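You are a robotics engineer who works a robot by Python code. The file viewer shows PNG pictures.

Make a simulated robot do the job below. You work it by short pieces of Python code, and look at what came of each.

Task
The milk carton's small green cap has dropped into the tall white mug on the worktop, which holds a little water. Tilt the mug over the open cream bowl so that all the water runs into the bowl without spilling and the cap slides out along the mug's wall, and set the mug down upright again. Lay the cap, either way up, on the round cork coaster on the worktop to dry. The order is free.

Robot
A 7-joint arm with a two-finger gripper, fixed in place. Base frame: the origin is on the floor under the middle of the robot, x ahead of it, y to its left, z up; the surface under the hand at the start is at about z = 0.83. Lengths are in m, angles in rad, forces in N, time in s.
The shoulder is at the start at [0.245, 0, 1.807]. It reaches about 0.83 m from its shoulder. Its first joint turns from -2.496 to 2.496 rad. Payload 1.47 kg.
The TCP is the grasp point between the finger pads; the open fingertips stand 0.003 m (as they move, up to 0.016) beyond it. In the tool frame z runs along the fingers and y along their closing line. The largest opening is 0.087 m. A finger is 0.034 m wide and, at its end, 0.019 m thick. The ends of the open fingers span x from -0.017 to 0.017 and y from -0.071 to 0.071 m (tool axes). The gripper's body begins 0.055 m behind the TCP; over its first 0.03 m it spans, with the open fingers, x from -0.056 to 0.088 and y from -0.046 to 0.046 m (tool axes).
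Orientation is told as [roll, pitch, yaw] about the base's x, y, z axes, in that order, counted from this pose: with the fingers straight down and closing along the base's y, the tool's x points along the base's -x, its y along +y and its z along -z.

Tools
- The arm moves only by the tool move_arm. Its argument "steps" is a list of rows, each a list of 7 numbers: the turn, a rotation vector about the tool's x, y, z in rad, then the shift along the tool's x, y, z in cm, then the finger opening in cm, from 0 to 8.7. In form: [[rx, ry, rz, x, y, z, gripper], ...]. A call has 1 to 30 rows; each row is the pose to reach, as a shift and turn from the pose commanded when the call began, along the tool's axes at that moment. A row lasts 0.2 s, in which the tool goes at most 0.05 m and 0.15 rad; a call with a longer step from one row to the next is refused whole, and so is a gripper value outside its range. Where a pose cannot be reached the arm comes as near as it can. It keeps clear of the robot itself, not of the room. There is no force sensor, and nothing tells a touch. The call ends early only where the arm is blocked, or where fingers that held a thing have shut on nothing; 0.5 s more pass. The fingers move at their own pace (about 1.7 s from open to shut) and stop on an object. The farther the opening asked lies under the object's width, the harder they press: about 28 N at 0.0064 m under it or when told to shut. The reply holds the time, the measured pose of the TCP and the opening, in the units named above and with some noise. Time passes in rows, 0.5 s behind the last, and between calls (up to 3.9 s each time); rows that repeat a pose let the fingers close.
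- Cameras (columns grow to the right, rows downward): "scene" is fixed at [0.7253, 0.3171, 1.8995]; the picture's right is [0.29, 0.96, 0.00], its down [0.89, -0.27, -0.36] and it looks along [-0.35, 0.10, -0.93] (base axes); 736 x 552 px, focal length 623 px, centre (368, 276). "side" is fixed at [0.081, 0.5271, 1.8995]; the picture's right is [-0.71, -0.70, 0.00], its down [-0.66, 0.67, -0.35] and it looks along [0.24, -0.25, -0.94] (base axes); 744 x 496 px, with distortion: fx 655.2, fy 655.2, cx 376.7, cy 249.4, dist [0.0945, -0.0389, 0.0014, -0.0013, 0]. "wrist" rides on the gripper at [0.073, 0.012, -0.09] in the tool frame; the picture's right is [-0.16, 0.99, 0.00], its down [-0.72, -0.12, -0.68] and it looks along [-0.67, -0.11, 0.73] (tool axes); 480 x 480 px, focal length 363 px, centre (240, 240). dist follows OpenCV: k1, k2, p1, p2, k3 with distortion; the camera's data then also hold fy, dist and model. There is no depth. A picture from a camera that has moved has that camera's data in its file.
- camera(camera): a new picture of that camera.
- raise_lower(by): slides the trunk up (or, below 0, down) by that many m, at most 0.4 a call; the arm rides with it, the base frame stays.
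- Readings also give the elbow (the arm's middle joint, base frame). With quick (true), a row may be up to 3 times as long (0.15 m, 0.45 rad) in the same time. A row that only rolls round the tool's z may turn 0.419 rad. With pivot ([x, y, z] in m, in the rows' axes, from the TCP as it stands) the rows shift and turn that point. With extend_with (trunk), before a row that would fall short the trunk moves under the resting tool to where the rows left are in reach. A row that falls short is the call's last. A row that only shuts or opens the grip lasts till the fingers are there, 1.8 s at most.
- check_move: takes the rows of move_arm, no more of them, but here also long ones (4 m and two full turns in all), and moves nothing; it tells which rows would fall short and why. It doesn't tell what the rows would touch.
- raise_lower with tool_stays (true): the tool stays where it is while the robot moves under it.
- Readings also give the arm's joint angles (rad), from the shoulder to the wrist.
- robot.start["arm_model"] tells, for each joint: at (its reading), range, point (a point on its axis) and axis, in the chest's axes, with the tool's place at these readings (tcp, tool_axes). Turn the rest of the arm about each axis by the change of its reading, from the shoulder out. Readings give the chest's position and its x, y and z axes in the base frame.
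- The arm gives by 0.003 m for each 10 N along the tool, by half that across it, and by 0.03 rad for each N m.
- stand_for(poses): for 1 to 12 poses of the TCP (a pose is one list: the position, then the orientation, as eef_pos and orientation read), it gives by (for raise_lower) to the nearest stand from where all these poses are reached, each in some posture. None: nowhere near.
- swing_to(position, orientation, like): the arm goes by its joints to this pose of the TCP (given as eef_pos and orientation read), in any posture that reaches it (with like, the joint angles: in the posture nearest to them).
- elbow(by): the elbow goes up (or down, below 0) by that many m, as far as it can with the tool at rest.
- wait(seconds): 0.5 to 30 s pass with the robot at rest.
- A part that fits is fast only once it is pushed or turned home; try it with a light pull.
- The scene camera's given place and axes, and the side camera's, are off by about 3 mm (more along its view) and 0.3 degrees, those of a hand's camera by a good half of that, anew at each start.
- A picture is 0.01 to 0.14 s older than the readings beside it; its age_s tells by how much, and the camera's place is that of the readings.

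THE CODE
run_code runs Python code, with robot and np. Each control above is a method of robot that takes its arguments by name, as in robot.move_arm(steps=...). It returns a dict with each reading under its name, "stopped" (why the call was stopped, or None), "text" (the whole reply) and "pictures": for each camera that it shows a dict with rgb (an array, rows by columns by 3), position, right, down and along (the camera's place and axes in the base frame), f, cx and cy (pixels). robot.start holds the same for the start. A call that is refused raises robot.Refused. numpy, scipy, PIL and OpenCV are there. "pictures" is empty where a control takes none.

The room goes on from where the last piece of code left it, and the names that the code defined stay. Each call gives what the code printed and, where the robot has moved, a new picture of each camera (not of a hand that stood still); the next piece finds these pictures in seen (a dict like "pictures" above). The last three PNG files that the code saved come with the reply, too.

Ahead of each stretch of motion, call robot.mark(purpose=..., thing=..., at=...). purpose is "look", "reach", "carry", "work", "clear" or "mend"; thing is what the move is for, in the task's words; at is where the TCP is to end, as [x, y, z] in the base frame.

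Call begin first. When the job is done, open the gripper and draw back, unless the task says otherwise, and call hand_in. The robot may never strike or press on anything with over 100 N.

Request:
begin()

```text
The code runs in /workdir/runs/start0.
time: 0.0
eef_pos: [0.2942, 0.3314, 1.2523]
orientation: [0.001, 0.0, 0.002]
finger_gap: 0.0871
joint angles: [-1.377, 0.096, -0.059, 0.431, -0.126, -0.67, 1.356]
elbow: [0.2625, 0.1745, 1.4423]
trunk travel left (down, up): [-1.097, 0.143]
chest position: [0.0006, -0.0008, 1.7229]
chest axes: [[1.0, 0.0, 0.0], [0.0, 1.0, 0.0], [0.0, 0.0, 1.0]]
at 0 s; pictures: scene, wrist, side
```

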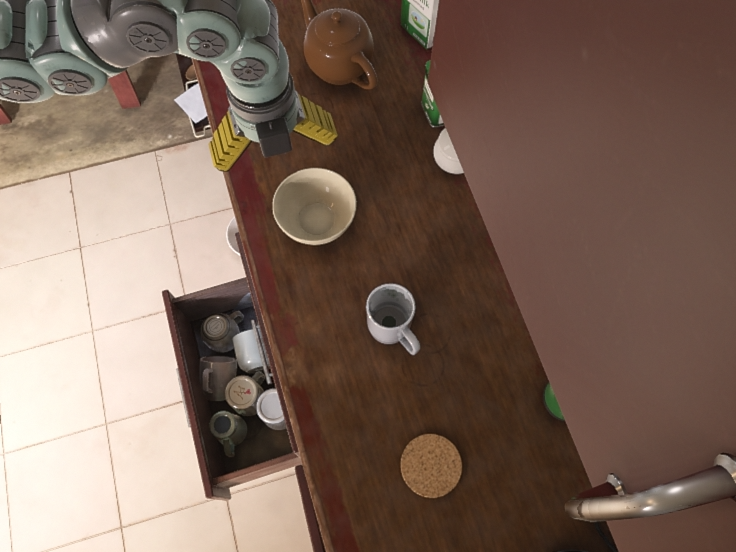

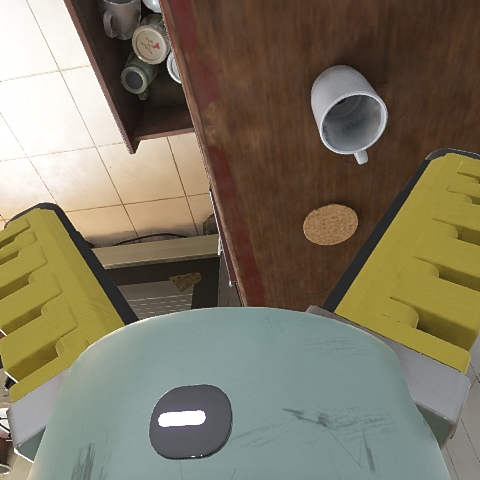

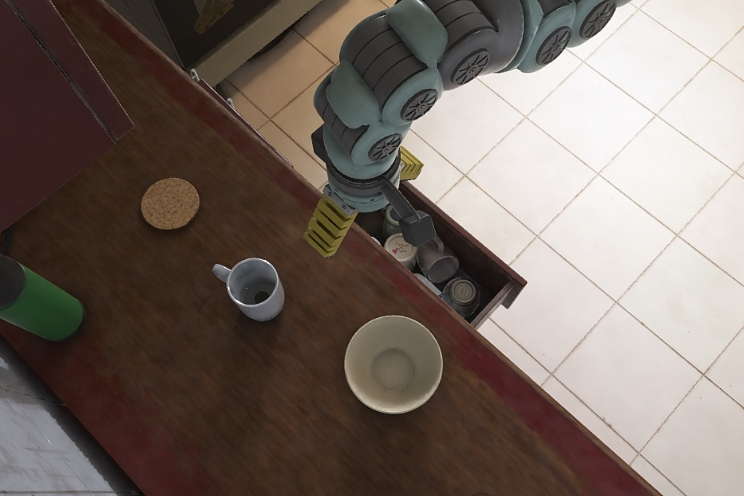

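```python
import numpy as np, cv2, json
from PIL import Image
S=robot.start
print(S.keys())
for k,v in S.items():
    if k!='pictures': print(k, v)
for k,p in S['pictures'].items():
    print(k,{a:b for a,b in p.items() if a!='rgb'}, p['rgb'].shape)
def crop(p,x0,y0,x1,y1,s,name):
    im=Image.fromarray(p['rgb'][y0:y1,x0:x1]).resize(((x1-x0)*s,(y1-y0)*s),Image.BICUBIC); im.save(name)
P0=S['pictures']
crop(P0['scene'],350,270,440,370,9,'a.png')
crop(P0['side'],200,240,300,335,9,'b.png')
crop(P0['wrist'],295,55,405,175,8,'c.png')
```

```text
dict_keys(['stopped', 'text', 'time', 'eef_pos', 'orientation', 'finger_gap', 'joint angles', 'elbow', 'trunk travel left (down, up)', 'chest position', 'chest axes', 'pictures', 'arm_model'])
stopped None
text time: 0.0
eef_pos: [0.2942, 0.3314, 1.2523]
orientation: [0.001, 0.0, 0.002]
finger_gap: 0.0871
joint angles: [-1.377, 0.096, -0.059, 0.431, -0.126, -0.67, 1.356]
elbow: [0.2625, 0.1745, 1.4423]
trunk travel left (down, up): [-1.097, 0.143]
chest position: [0.0006, -0.0008, 1.7229]
chest axes: [[1.0, 0.0, 0.0], [0.0, 1.0, 0.0], [0.0, 0.0, 1.0]]
time 0.0
eef_pos [0.2942, 0.3314, 1.2523]
orientation [0.001, 0.0, 0.002]
finger_gap 0.0871
joint angles [-1.377, 0.096, -0.059, 0.431, -0.126, -0.67, 1.356]
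elbow [0.2625, 0.1745, 1.4423]
trunk travel left (down, up) [-1.097, 0.143]
chest position [0.0006, -0.0008, 1.7229]
chest axes [[1.0, 0.0, 0.0], [0.0, 1.0, 0.0], [0.0, 0.0, 1.0]]
arm_model {'at': [-1.37776, 0.09582, -0.05934, 0.43145, -0.12601, -0.67073, 1.35664], 'range': [[-2.46091, 2.46091], [-0.41888, 0.64577], [-0.62832, 0.62832], [-0.29671, 0.64577], [-2.86234, 2.86234], [-0.68068, 0.68068], [-3.00197, 3.00197]], 'point': [[0.245, 0.0, 0.085], [0.2476, 0.0132, -0.0929], [0.25, 0.0399, -0.1829], [0.2602, 0.1743, -0.281], [0.2692, 0.2158, -0.2609], [0.2943, 0.3316, -0.2878], [0.2943, 0.3316, -0.3478]], 'axis': [[0.0, 0.0, -1.0], [2.9443, -0.5753, 0.0], [-0.3678, -1.8822, -0.5675], [3.9239, -0.6299, -0.4538], [0.1913, 0.8836, 0.4274], [2.932, -0.635, 0.0007], [0.0002, 0.0001, -1.0]], 'slides': [False, False, False, False, False, False, False], 'tcp': [0.2943, 0.3316, -0.4702], 'tool_axes': [[-1.0, -0.0009, -0.0002], [-0.0009, 1.0, 0.0001], [0.0002, 0.0001, -1.0]]}
scene {'position': array([0.7253, 0.3171, 1.8995]), 'right': array([0.2875, 0.9578, 0.    ]), 'down': array([ 0.8925, -0.2679, -0.3629]), 'along': array([-0.3476,  0.1043, -0.9318]), 'f': 623.3, 'cx': 368.0, 'cy': 276.0, 'age_s': 0.102} (552, 736, 3)
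wrist {'position': array([0.2207, 0.3449, 1.3421]), 'right': array([1.556e-01, 9.878e-01, 8.000e-04]), 'down': array([ 0.7243, -0.1146,  0.68  ]), 'along': array([ 0.6718, -0.1052, -0.7333]), 'f': 363.4, 'cx': 240.0, 'cy': 240.0, 'age_s': 0.043} (480, 480, 3)
side {'position': array([0.081 , 0.5271, 1.8995]), 'right': array([-0.713 , -0.7012,  0.    ]), 'down': array([-0.6578,  0.6689, -0.3462]), 'along': array([ 0.2428, -0.2468, -0.9382]), 'f': 655.2, 'cx': 376.7, 'cy': 249.4, 'fy': 655.2, 'dist': array([ 0.0945, -0.0389,  0.0014, -0.0013,  0.    ]), 'model': 'radial', 'age_s': 0.076} (496, 744, 3)
at 0 s; pictures: a.png, b.png, c.png
```

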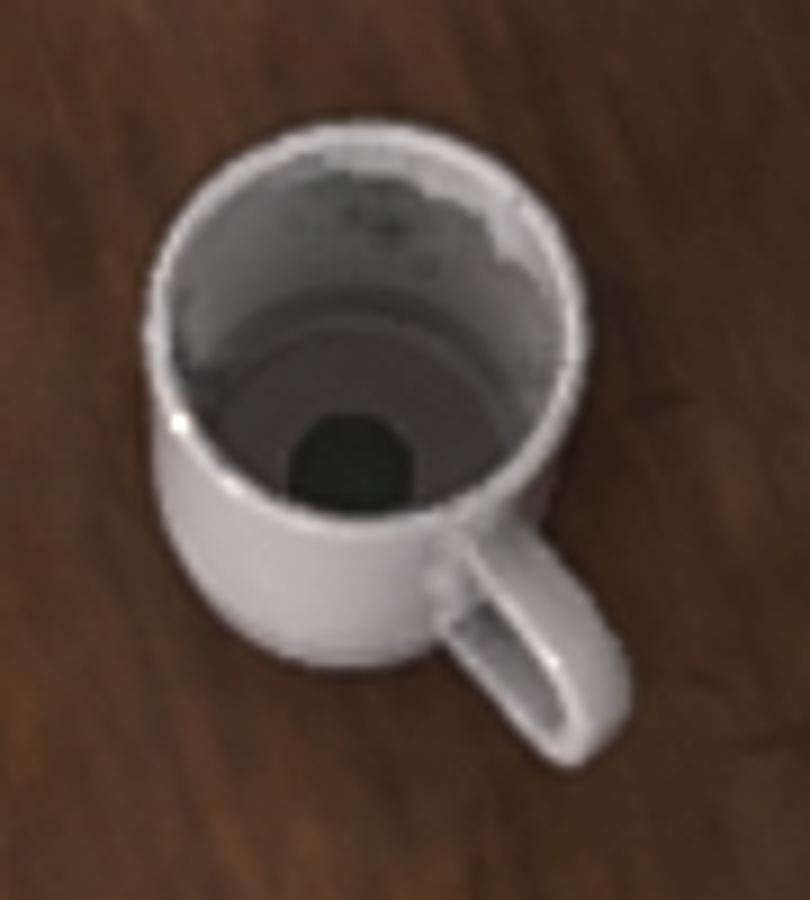

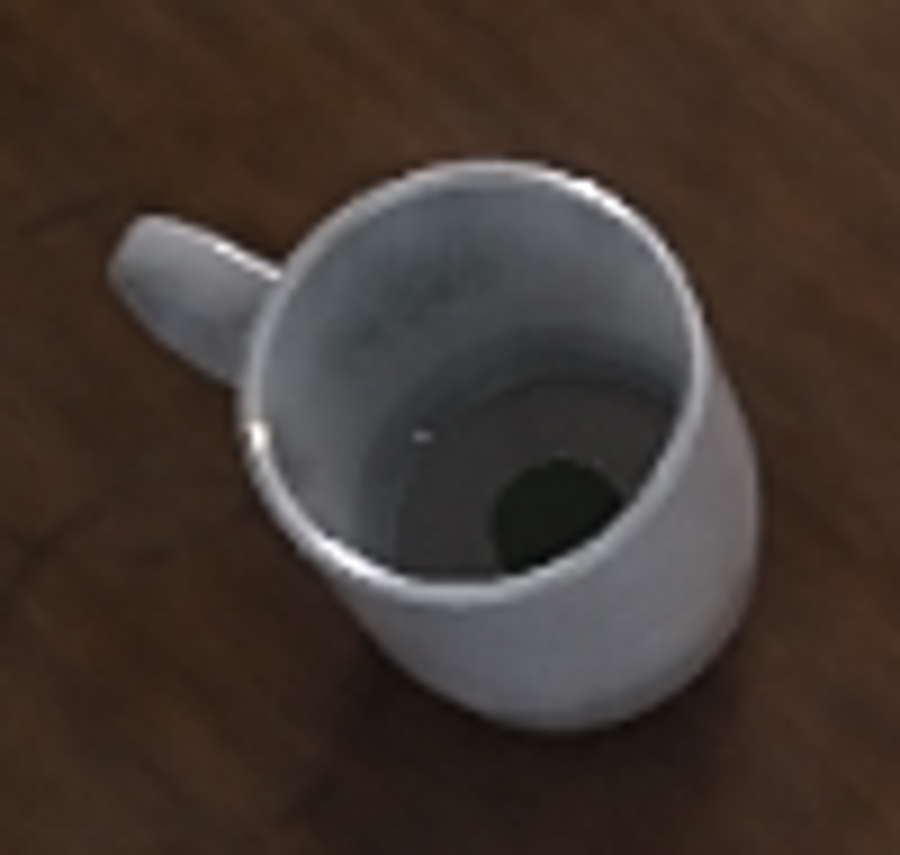

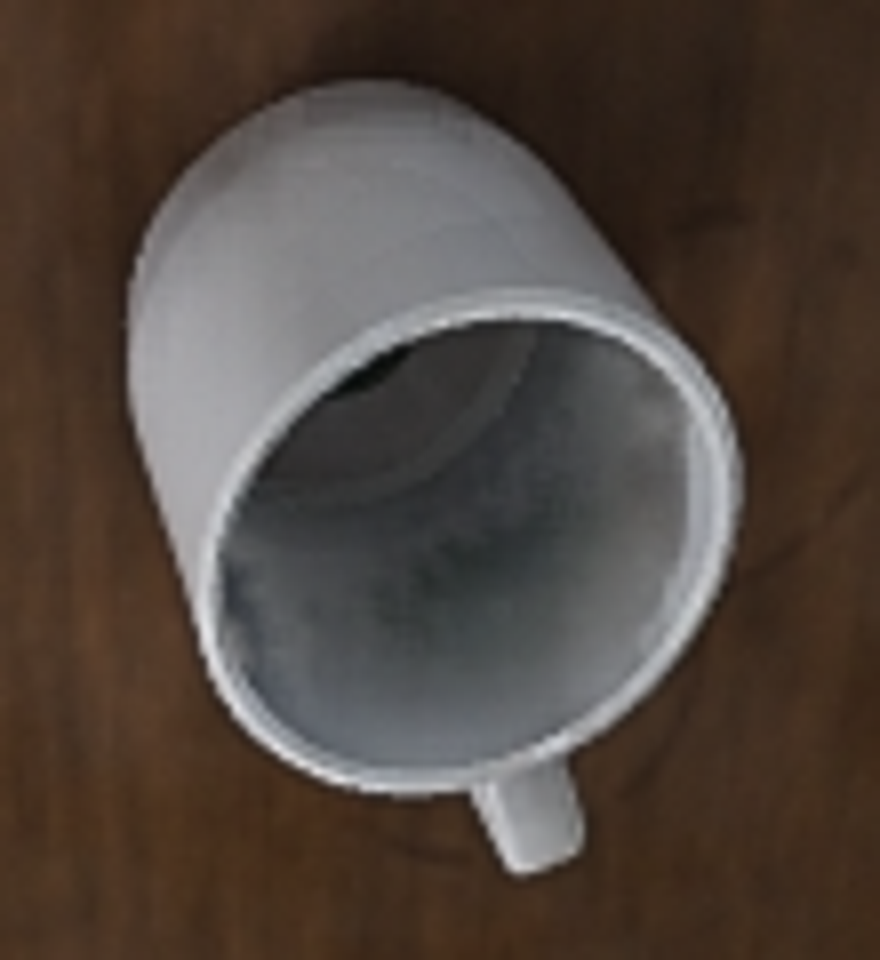

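```python
crop(P0['scene'],262,155,372,255,9,'a.png')
crop(P0['side'],335,305,455,425,8,'b.png')
im=Image.fromarray(P0['scene']['rgb']).resize((1472,1104),Image.BICUBIC); im.save('c.png')
```

```text
at 0 s; pictures: a.png, b.png, c.png
```

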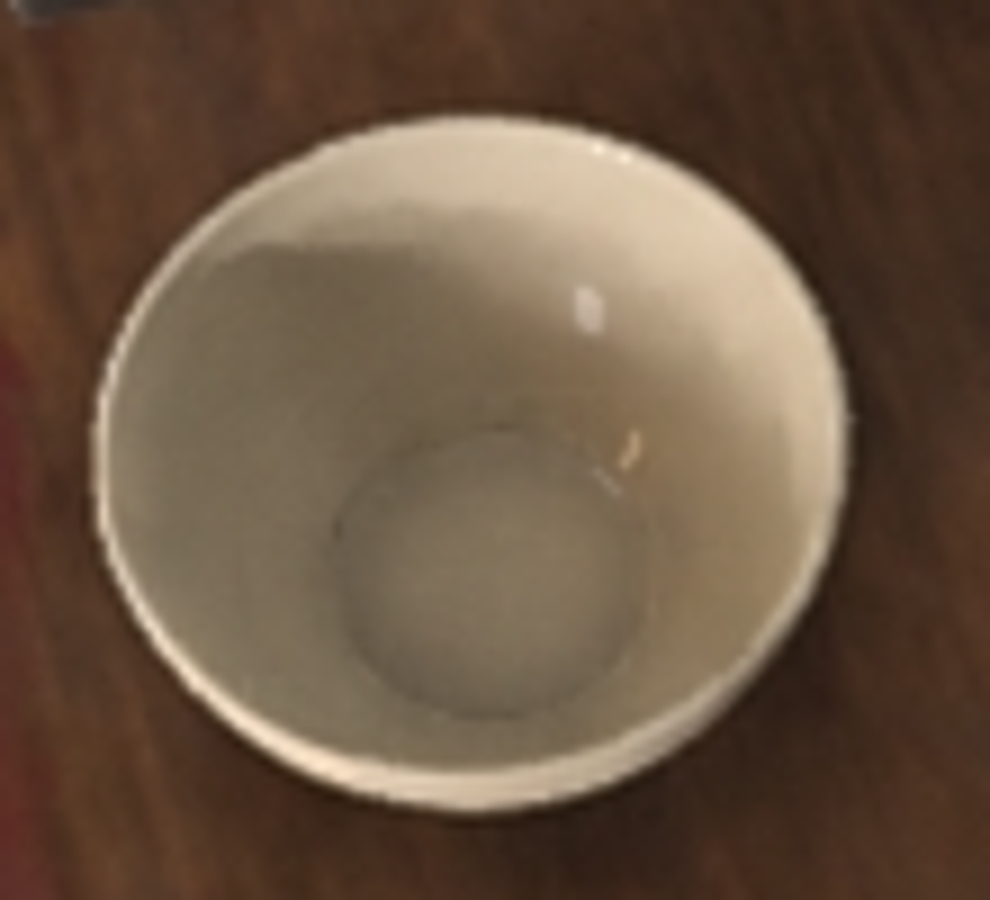

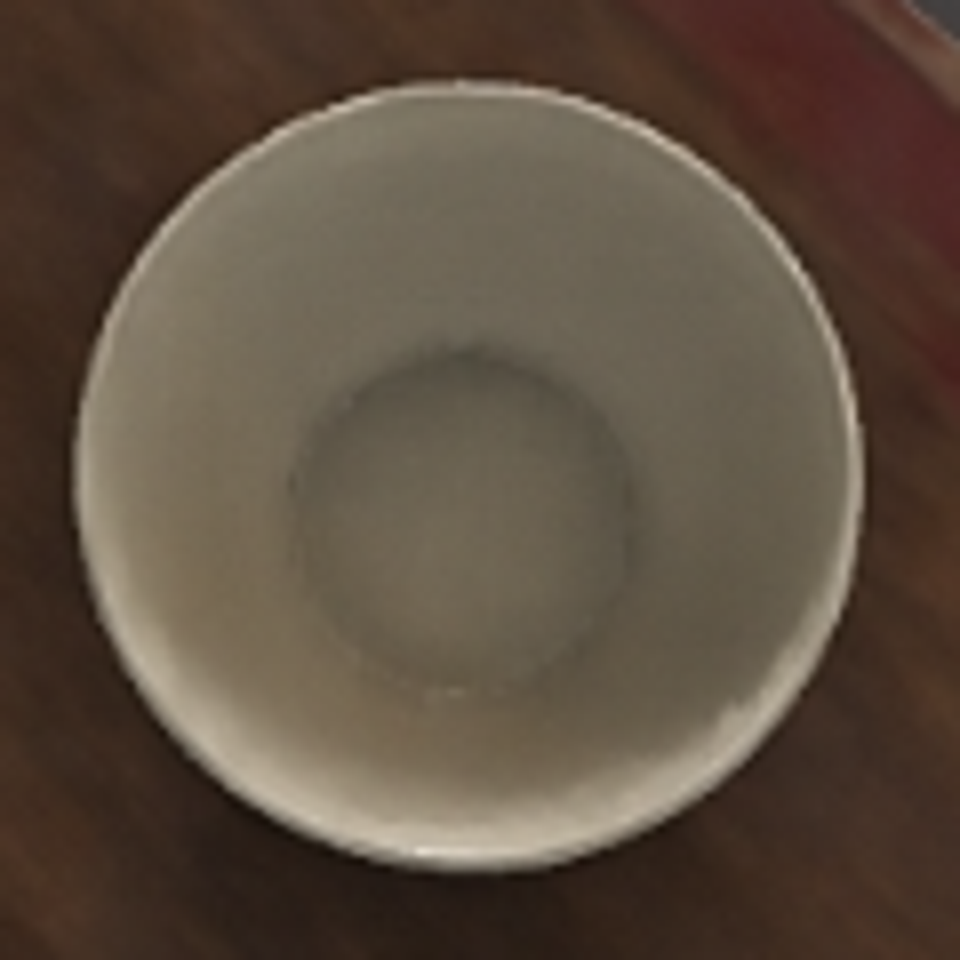

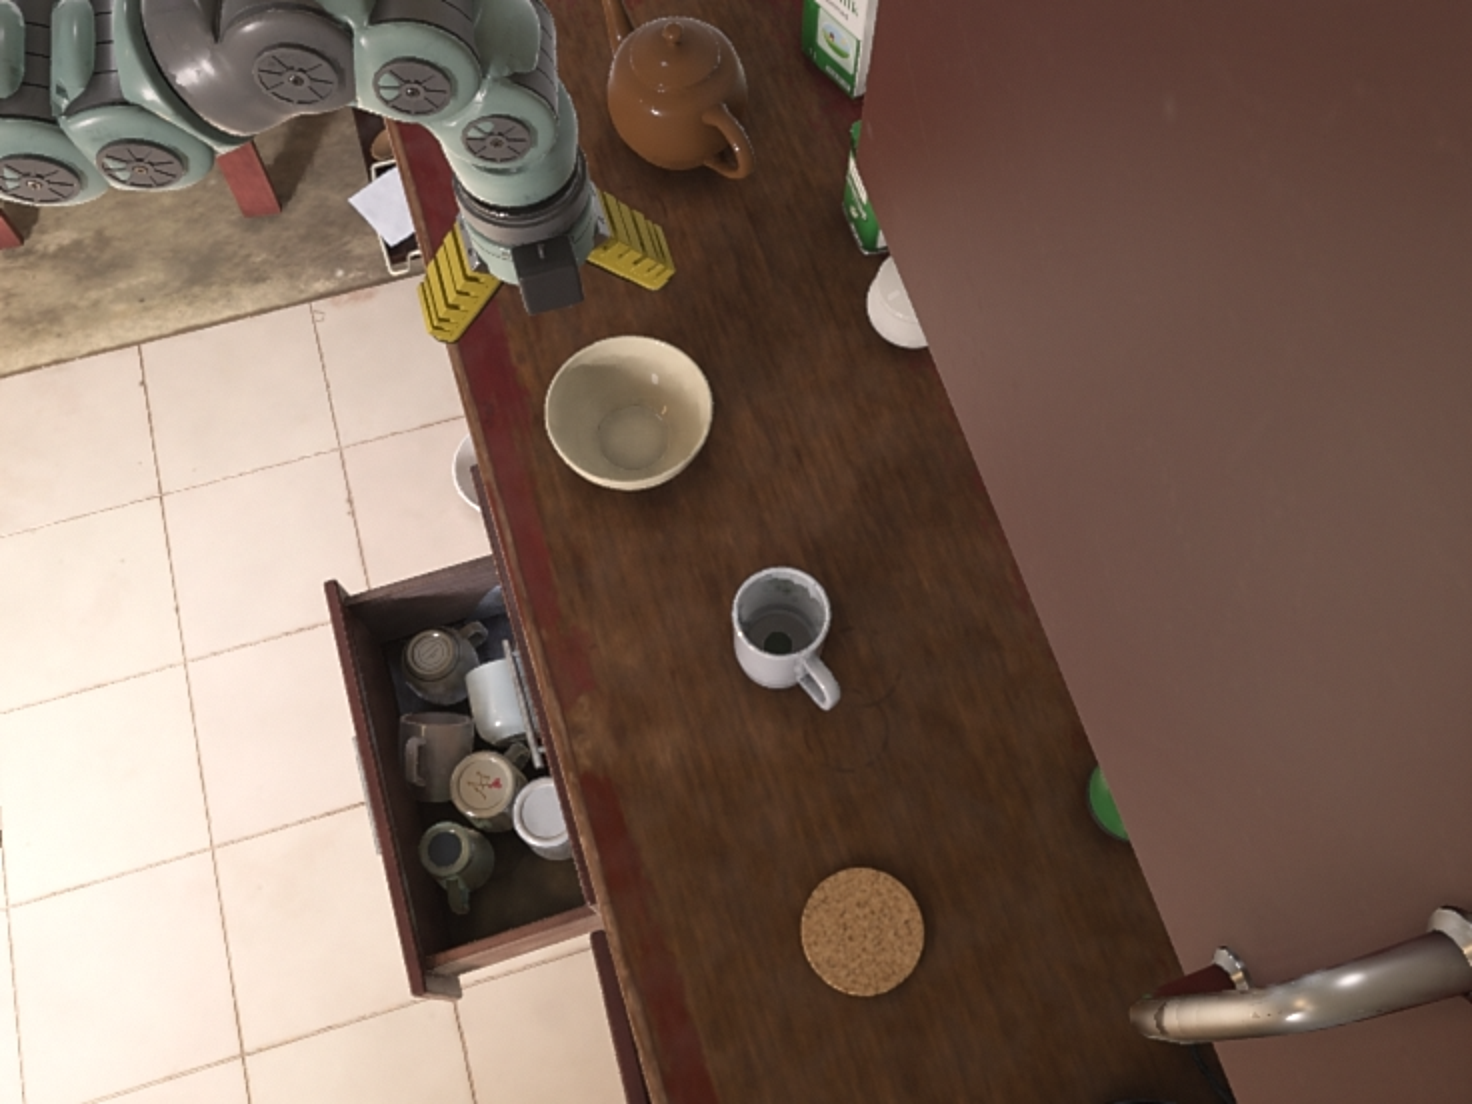

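```python
from scipy.optimize import least_squares
from scipy.spatial.transform import Rotation as Rot
from scipy import ndimage
def proj(p,X):
    X=np.atleast_2d(X)-p['position']
    x=X@p['right']; y=X@p['down']; z=X@p['along']
    a=x/z; b=y/z
    if 'dist' in p:
        k1,k2,p1,p2,k3=p['dist']; r2=a*a+b*b; g=1+k1*r2+k2*r2**2+k3*r2**3
        a,b=a*g+2*p1*a*b+p2*(r2+2*a*a), b*g+p1*(r2+2*b*b)+2*p2*a*b
    return np.stack([p['cx']+p['f']*a,p['cy']+p.get('fy',p['f'])*b],-1)
def ray(p,uv):
    uv=np.atleast_2d(np.array(uv,float))
    if 'dist' in p:
        K=np.array([[p['f'],0,p['cx']],[0,p['fy'],p['cy']],[0,0,1]])
        ab=cv2.undistortPoints(uv.reshape(-1,1,2),K,np.array(p['dist'])).reshape(-1,2)
    else: ab=(uv-[p['cx'],p['cy']])/p['f']
    d=ab[:,:1]*p['right']+ab[:,1:]*p['down']+p['along']
    return d/np.linalg.norm(d,axis=1,keepdims=True)
def onz(p,uv,z):
    d=ray(p,uv); t=(z-p['position'][2])/d[:,2]
    return p['position']+d*t[:,None]
def tri(obs):
    A=np.zeros((3,3));b=np.zeros(3)
    for p,uv in obs:
        d=ray(p,uv)[0];M=np.eye(3)-np.outer(d,d);A+=M;b+=M@p['position']
    X=np.linalg.solve(A,b)
    return X,[np.round(proj(p,X)[0]-uv,1) for p,uv in obs]
def fromcrop(pts,x0,y0,s): return np.array(pts,float)/s+[x0,y0]
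sc,sd,wr=P0['scene'],P0['side'],P0['wrist']
# outer rim edge of mug (continuous coordinates, pixel edges)
mug_sc=fromcrop([(143,330),(160,255),(215,180),(290,132),(365,119),(450,137),(525,190),(575,260),(589,330),(570,420),(520,480),(440,523),(360,533),(270,515),(200,470),(160,410)],350,270,9)
mug_sd=fromcrop([(240,410),(255,325),(310,240),(400,180),(490,158),(570,172),(650,220),(700,300),(712,370),(690,460),(630,540),(540,593),(450,607),(360,585),(290,535),(252,470)],200,240,9)
mug_wr=fromcrop([(195,610),(215,510),(280,410),(370,335),(460,295),(540,287),(640,315),(715,385),(745,480),(725,590),(660,685),(570,755),(420,797),(320,780),(240,720)],295,55,8)
bowl_sc=fromcrop([(91,450),(115,345),(185,235),(300,155),(400,120),(480,113),(600,132),(700,185),(790,270),(838,360),(850,430),(835,530),(110,560),(170,665)],262,155,9)
bowl_sd=fromcrop([(73,470),(95,340),(170,215),(300,118),(460,80),(600,103),(730,185),(820,300),(864,470),(840,620),(760,750),(620,847),(470,872),(330,845),(190,755),(100,620)],335,305,8)
def fitcirc(obs,x0):
    def res(x):
        r=[]
        for p,uv in obs:
            Q=onz(p,uv,x[2]); r+=list(np.linalg.norm(Q[:,:2]-x[:2],axis=1)-x[3])
        return np.array(r)
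    s=least_squares(res,x0); return s.x, np.sqrt(np.mean(s.fun**2))
print('mug',fitcirc([(sc,mug_sc),(sd,mug_sd)],[.4,.4,.93,.04]))
print('mug',fitcirc([(sc,mug_sc),(wr,mug_wr)],[.4,.4,.93,.04]))
print('mug3',fitcirc([(sc,mug_sc),(sd,mug_sd),(wr,mug_wr)],[.4,.4,.93,.04]))
print('bowl',fitcirc([(sc,bowl_sc),(sd,bowl_sd)],[.2,.4,.9,.08]))
print('coaster',tri([(sc,(431.5,465.8)),(sd,(170.5,203.8)),(wr,(330.7,224.5))]))
print('bowl floor',tri([(sc,fromcrop((490,572),262,155,9)),(sd,fromcrop((463,522),335,305,8))]))
print('cap',tri([(sc,fromcrop((351,472),350,270,9)),(sd,fromcrop((558,523),200,240,9))]))
crop(sc,392,425,472,505,10,'a.png');crop(sd,130,165,210,245,10,'b.png');crop(wr,290,185,370,265,10,'c.png')
```

```text
mug (array([0.42746166, 0.44491802, 0.93728769, 0.0397411 ]), np.float64(0.00040574669641154807))
mug (array([0.42853919, 0.44529425, 0.94093919, 0.03926286]), np.float64(0.0008776855481702266))
mug3 (array([0.42791436, 0.44534897, 0.94002357, 0.03938208]), np.float64(0.00105517945972373))
bowl (array([0.19156971, 0.37685838, 0.89961079, 0.0754182 ]), np.float64(0.0008144806411679369))
coaster (array([0.6772377 , 0.44114194, 0.83087971]), [array([ 0.3, -0.3]), array([-0.5,  0.5]), array([-1. ,  0.4])])
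bowl floor (array([0.19099456, 0.37680504, 0.84060564]), [array([0.6, 0. ]), array([ 0.6, -0.3])])
cap (array([0.42799577, 0.44506792, 0.84894876]), [array([ 0.1, -0. ]), array([ 0.1, -0.1])])
at 0 s; pictures: a.png, b.png, c.png
```

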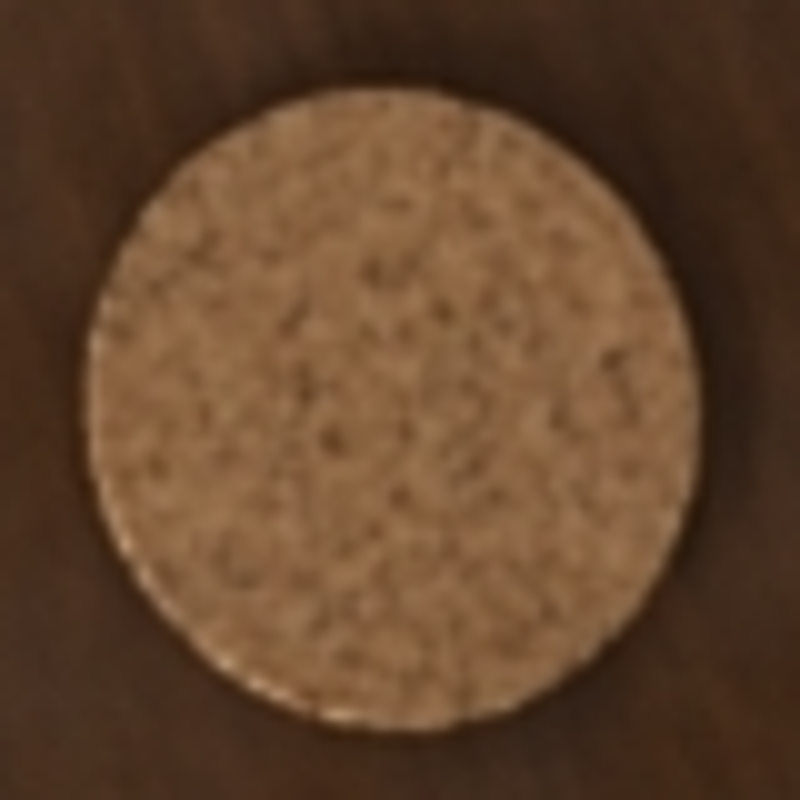

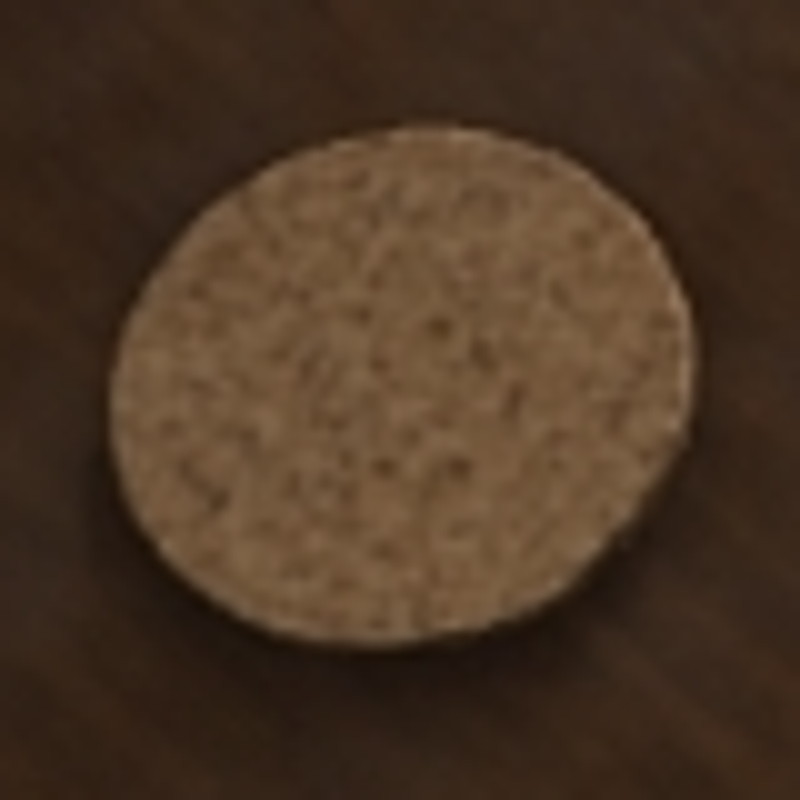

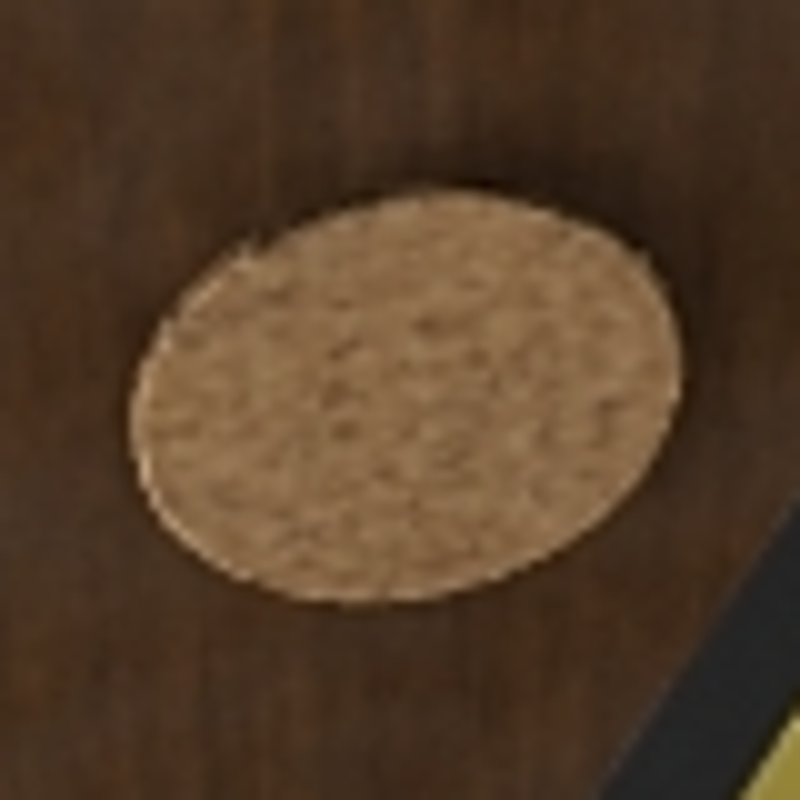

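```python
crop(sc,195,60,355,190,7,'a.png');crop(sd,290,115,450,275,7,'b.png');crop(wr,0,0,480,480,2,'c.png')
```

```text
at 0 s; pictures: a.png, b.png, c.png
```

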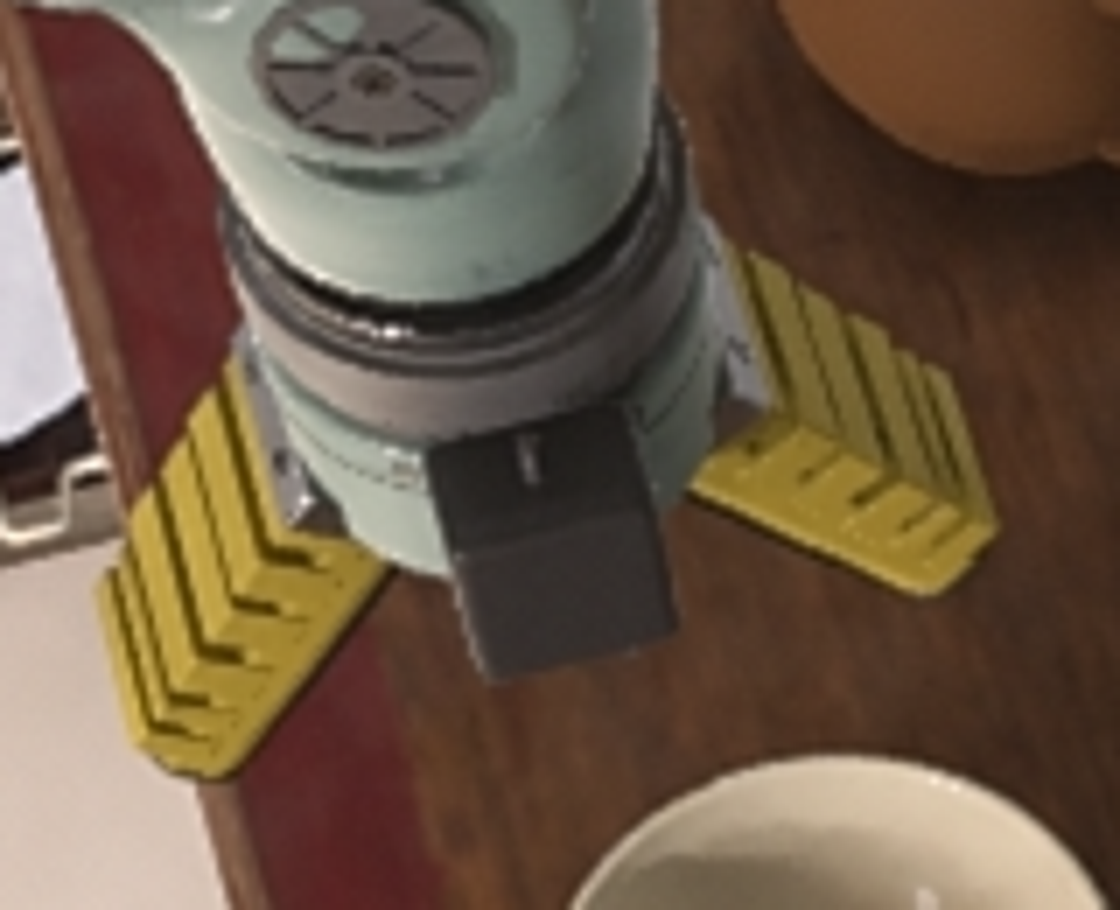

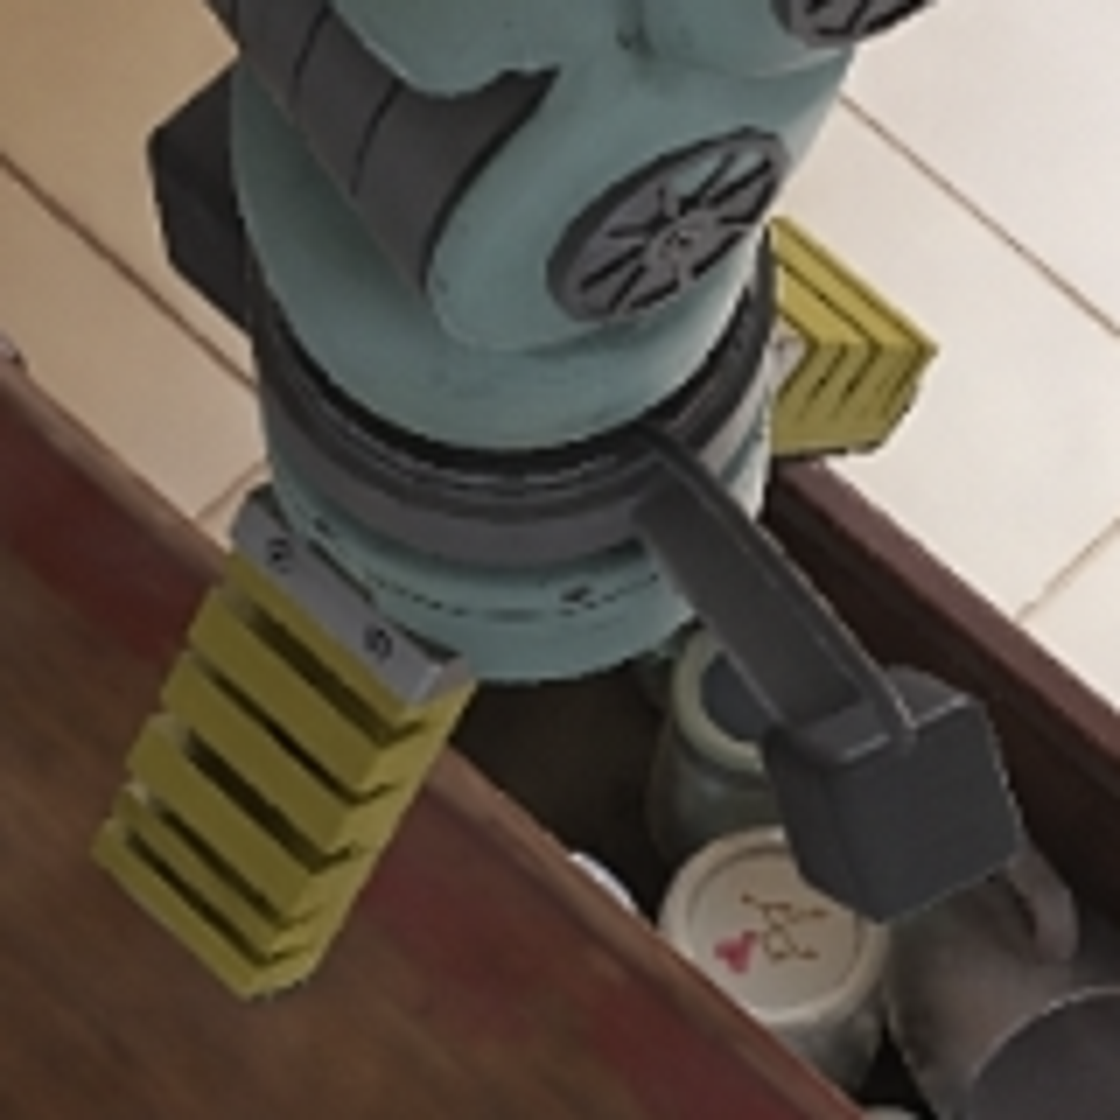

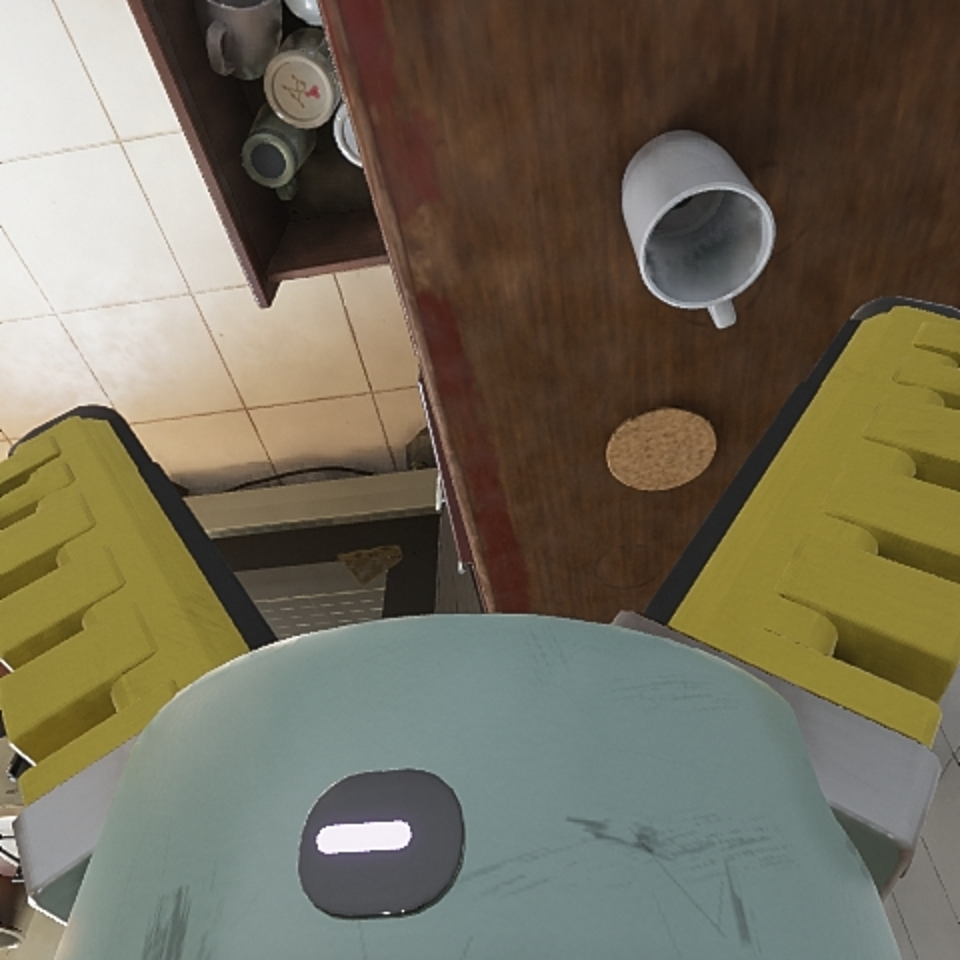

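```python
R0=np.diag([-1.,1,-1])
def Rof(o): return Rot.from_euler('xyz',o).as_matrix()@R0
def oof(R): return Rot.from_matrix(R@R0.T).as_euler('xyz')
pos0=np.array(S['eef_pos']);Rs=Rof(S['orientation'])
def toolpt(p,uv,xt,pos,R):
    o=R.T@(p['position']-pos); d=ray(p,uv)@R
    t=(xt-o[0])/d[:,0]; return o+d*t[:,None]
np.set_printoptions(precision=4,suppress=True,linewidth=150)
print('right yellow inner edge');print(toolpt(wr,np.array([(668,622),(760,478),(860,325),(890,310),(958,322)])/2,0.017,pos0,Rs))
print('right black inner edge');print(toolpt(wr,np.array([(644,612),(800,385),(808,380),(850,320),(885,297)])/2,0.017,pos0,Rs))
print('left yellow');print(toolpt(wr,np.array([(250,650),(105,422),(80,417),(10,450)])/2,0.017,pos0,Rs))
print('left black');print(toolpt(wr,np.array([(277,640),(160,467),(152,462),(115,412),(90,404)])/2,0.017,pos0,Rs))
# mug base
for p,uv in [(sc,fromcrop([(200,590),(260,645),(340,668),(410,657)],350,270,9)),(sd,fromcrop([(450,690),(560,731),(660,700),(740,610)],200,240,9)),(wr,fromcrop([(150,230),(230,130),(370,78),(470,105)],295,55,8))]:
    for z in (0.826,0.832,0.84):
        Q=onz(p,uv,z); print(z,np.linalg.norm(Q[:,:2]-[0.4278,0.4451],axis=1))
# handle
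print(tri([(sc,fromcrop((590,650),350,270,9)),(sd,fromcrop((130,240),200,240,9)),(wr,fromcrop((548,865),295,55,8))]))
crop(sd,0,0,200,250,4,'a.png');crop(sc,380,0,520,200,5,'b.png')
```

```text
right yellow inner edge
[[ 0.017   0.022  -0.0501]
 [ 0.017   0.0349 -0.0329]
 [ 0.017   0.0546 -0.0071]
 [ 0.017   0.0593 -0.0045]
 [ 0.017   0.0656 -0.0092]]
right black inner edge
[[ 0.017   0.0201 -0.0487]
 [ 0.017   0.0437 -0.0179]
 [ 0.017   0.0448 -0.0172]
 [ 0.017   0.0539 -0.0056]
 [ 0.017   0.0599 -0.0013]]
left yellow
[[ 0.017  -0.0182 -0.0488]
 [ 0.017  -0.0507 -0.0063]
 [ 0.017  -0.0556 -0.0041]
 [ 0.017  -0.0638 -0.0102]]
left black
[[ 0.017  -0.0156 -0.0479]
 [ 0.017  -0.038  -0.0184]
 [ 0.017  -0.0396 -0.0171]
 [ 0.017  -0.05   -0.004 ]
 [ 0.017  -0.0553 -0.001 ]]
0.826 [0.0344 0.0338 0.0335 0.0334]
0.832 [0.0353 0.0353 0.0351 0.0348]
0.84 [0.0367 0.0372 0.0373 0.0367]
0.826 [0.0339 0.0334 0.0321 0.0322]
0.832 [0.0343 0.0349 0.034  0.0336]
0.84 [0.0351 0.0369 0.0364 0.0355]
0.826 [0.0292 0.028  0.0306 0.0343]
0.832 [0.0308 0.0304 0.0322 0.0346]
0.84 [0.0331 0.0335 0.0346 0.0354]
(array([0.4937, 0.4673, 0.9234]), [array([0.3, 0.2]), array([ 0.8, -0.3]), array([ 0.6, -0. ])])
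at 0 s; pictures: a.png, b.png
```

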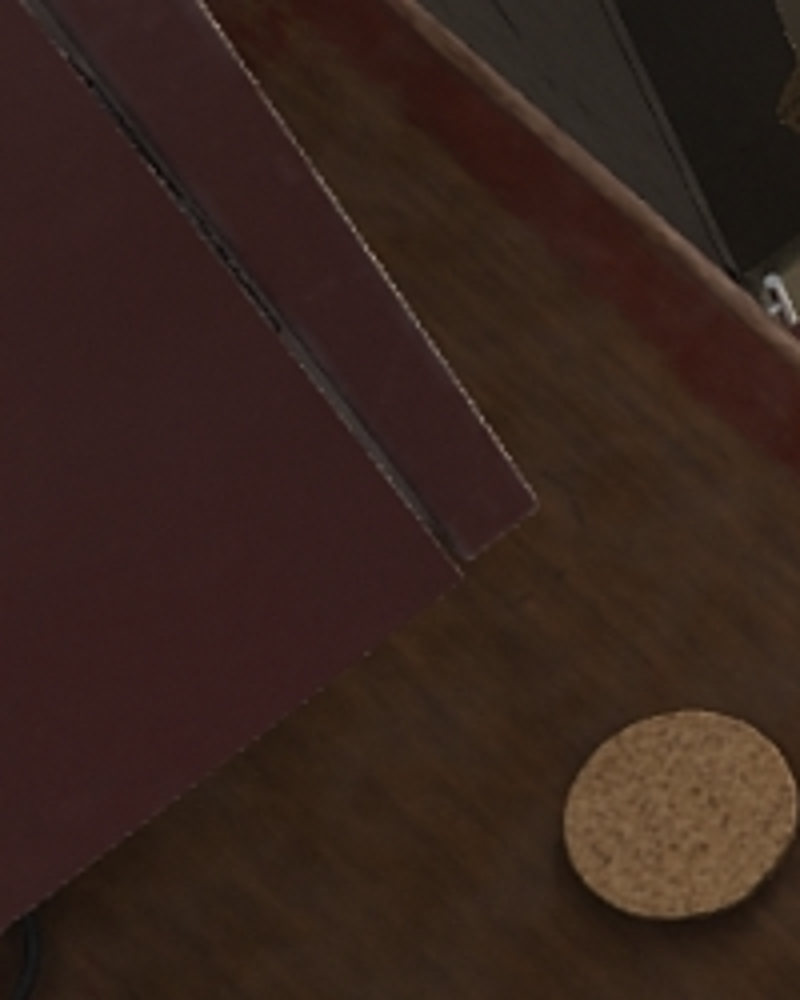

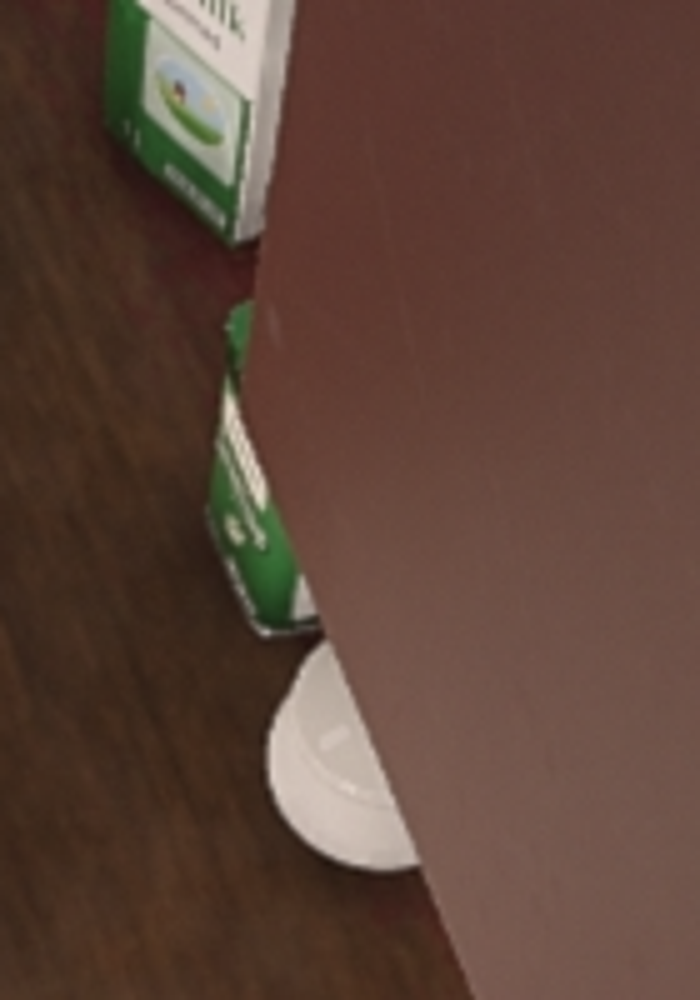

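```python
print('cab corner',tri([(sc,fromcrop((243,395),380,0,5)),(sd,fromcrop((540,505),0,0,4))]))
print('worktop edge',onz(sc,[(196,60),(240,240),(297,455),(327,550)],0.826))
print('worktop edge',onz(sd,[(130,0),(190,70),(480,330),(660,494)],0.826))
print('teapot',onz(sc,[(338,50),(372,85)],0.9))
print('bottle',onz(sd,[(55,312)],0.826), 'white', onz(sc,[(455,150)],0.86))
print('drawer',tri([(sc,(164,291)),(sd,(526,282))]))
print('cab handle', onz(sc,[(570,508),(612,485)],1.5))
def enh(p,x0,y0,x1,y1,s,name,g=0.7):
    a=(255*(p['rgb'][y0:y1,x0:x1]/255.)**g).astype(np.uint8)
    Image.fromarray(a).resize(((x1-x0)*s,(y1-y0)*s),Image.LANCZOS).save(name)
# average several pictures to cut grain
def avg(cam,n=6):
    ps=[robot.camera(camera=cam)['pictures'][cam] for _ in range(n)]
    p=dict(ps[-1]); p['rgb']=np.mean([q['rgb'] for q in ps],0).astype(np.uint8); return p
scA,sdA,wrA=avg('scene'),avg('side'),avg('wrist')
enh(scA,388,320,428,360,24,'a.png');enh(sdA,205,255,245,295,24,'b.png');enh(wrA,342,135,382,175,24,'c.png')
```

```text
cab corner (array([0.3982, 0.4692, 1.4557]), [array([-1.3,  0. ]), array([-1.5,  0.5])])
worktop edge [[-0.2552  0.2276  0.826 ]
 [ 0.1853  0.2264  0.826 ]
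 [ 0.5968  0.2324  0.826 ]
 [ 0.7507  0.2419  0.826 ]]
worktop edge [[ 1.076   0.2112  0.826 ]
 [ 0.8703  0.2339  0.826 ]
 [ 0.1359  0.226   0.826 ]
 [-0.2189  0.2249  0.826 ]]
teapot [[-0.1303  0.5111  0.9   ]
 [-0.029   0.5516  0.9   ]]
bottle [[0.6605 0.6955 0.826 ]] white [[0.1345 0.6709 0.86  ]]
drawer (array([0.1466, 0.0206, 0.6036]), [array([0.3, 0. ]), array([ 0.2, -0.2])])
cab handle [[0.7544 0.4351 1.5   ]
 [0.7497 0.4648 1.5   ]]
at 0 s; pictures: a.png, b.png, c.png
```

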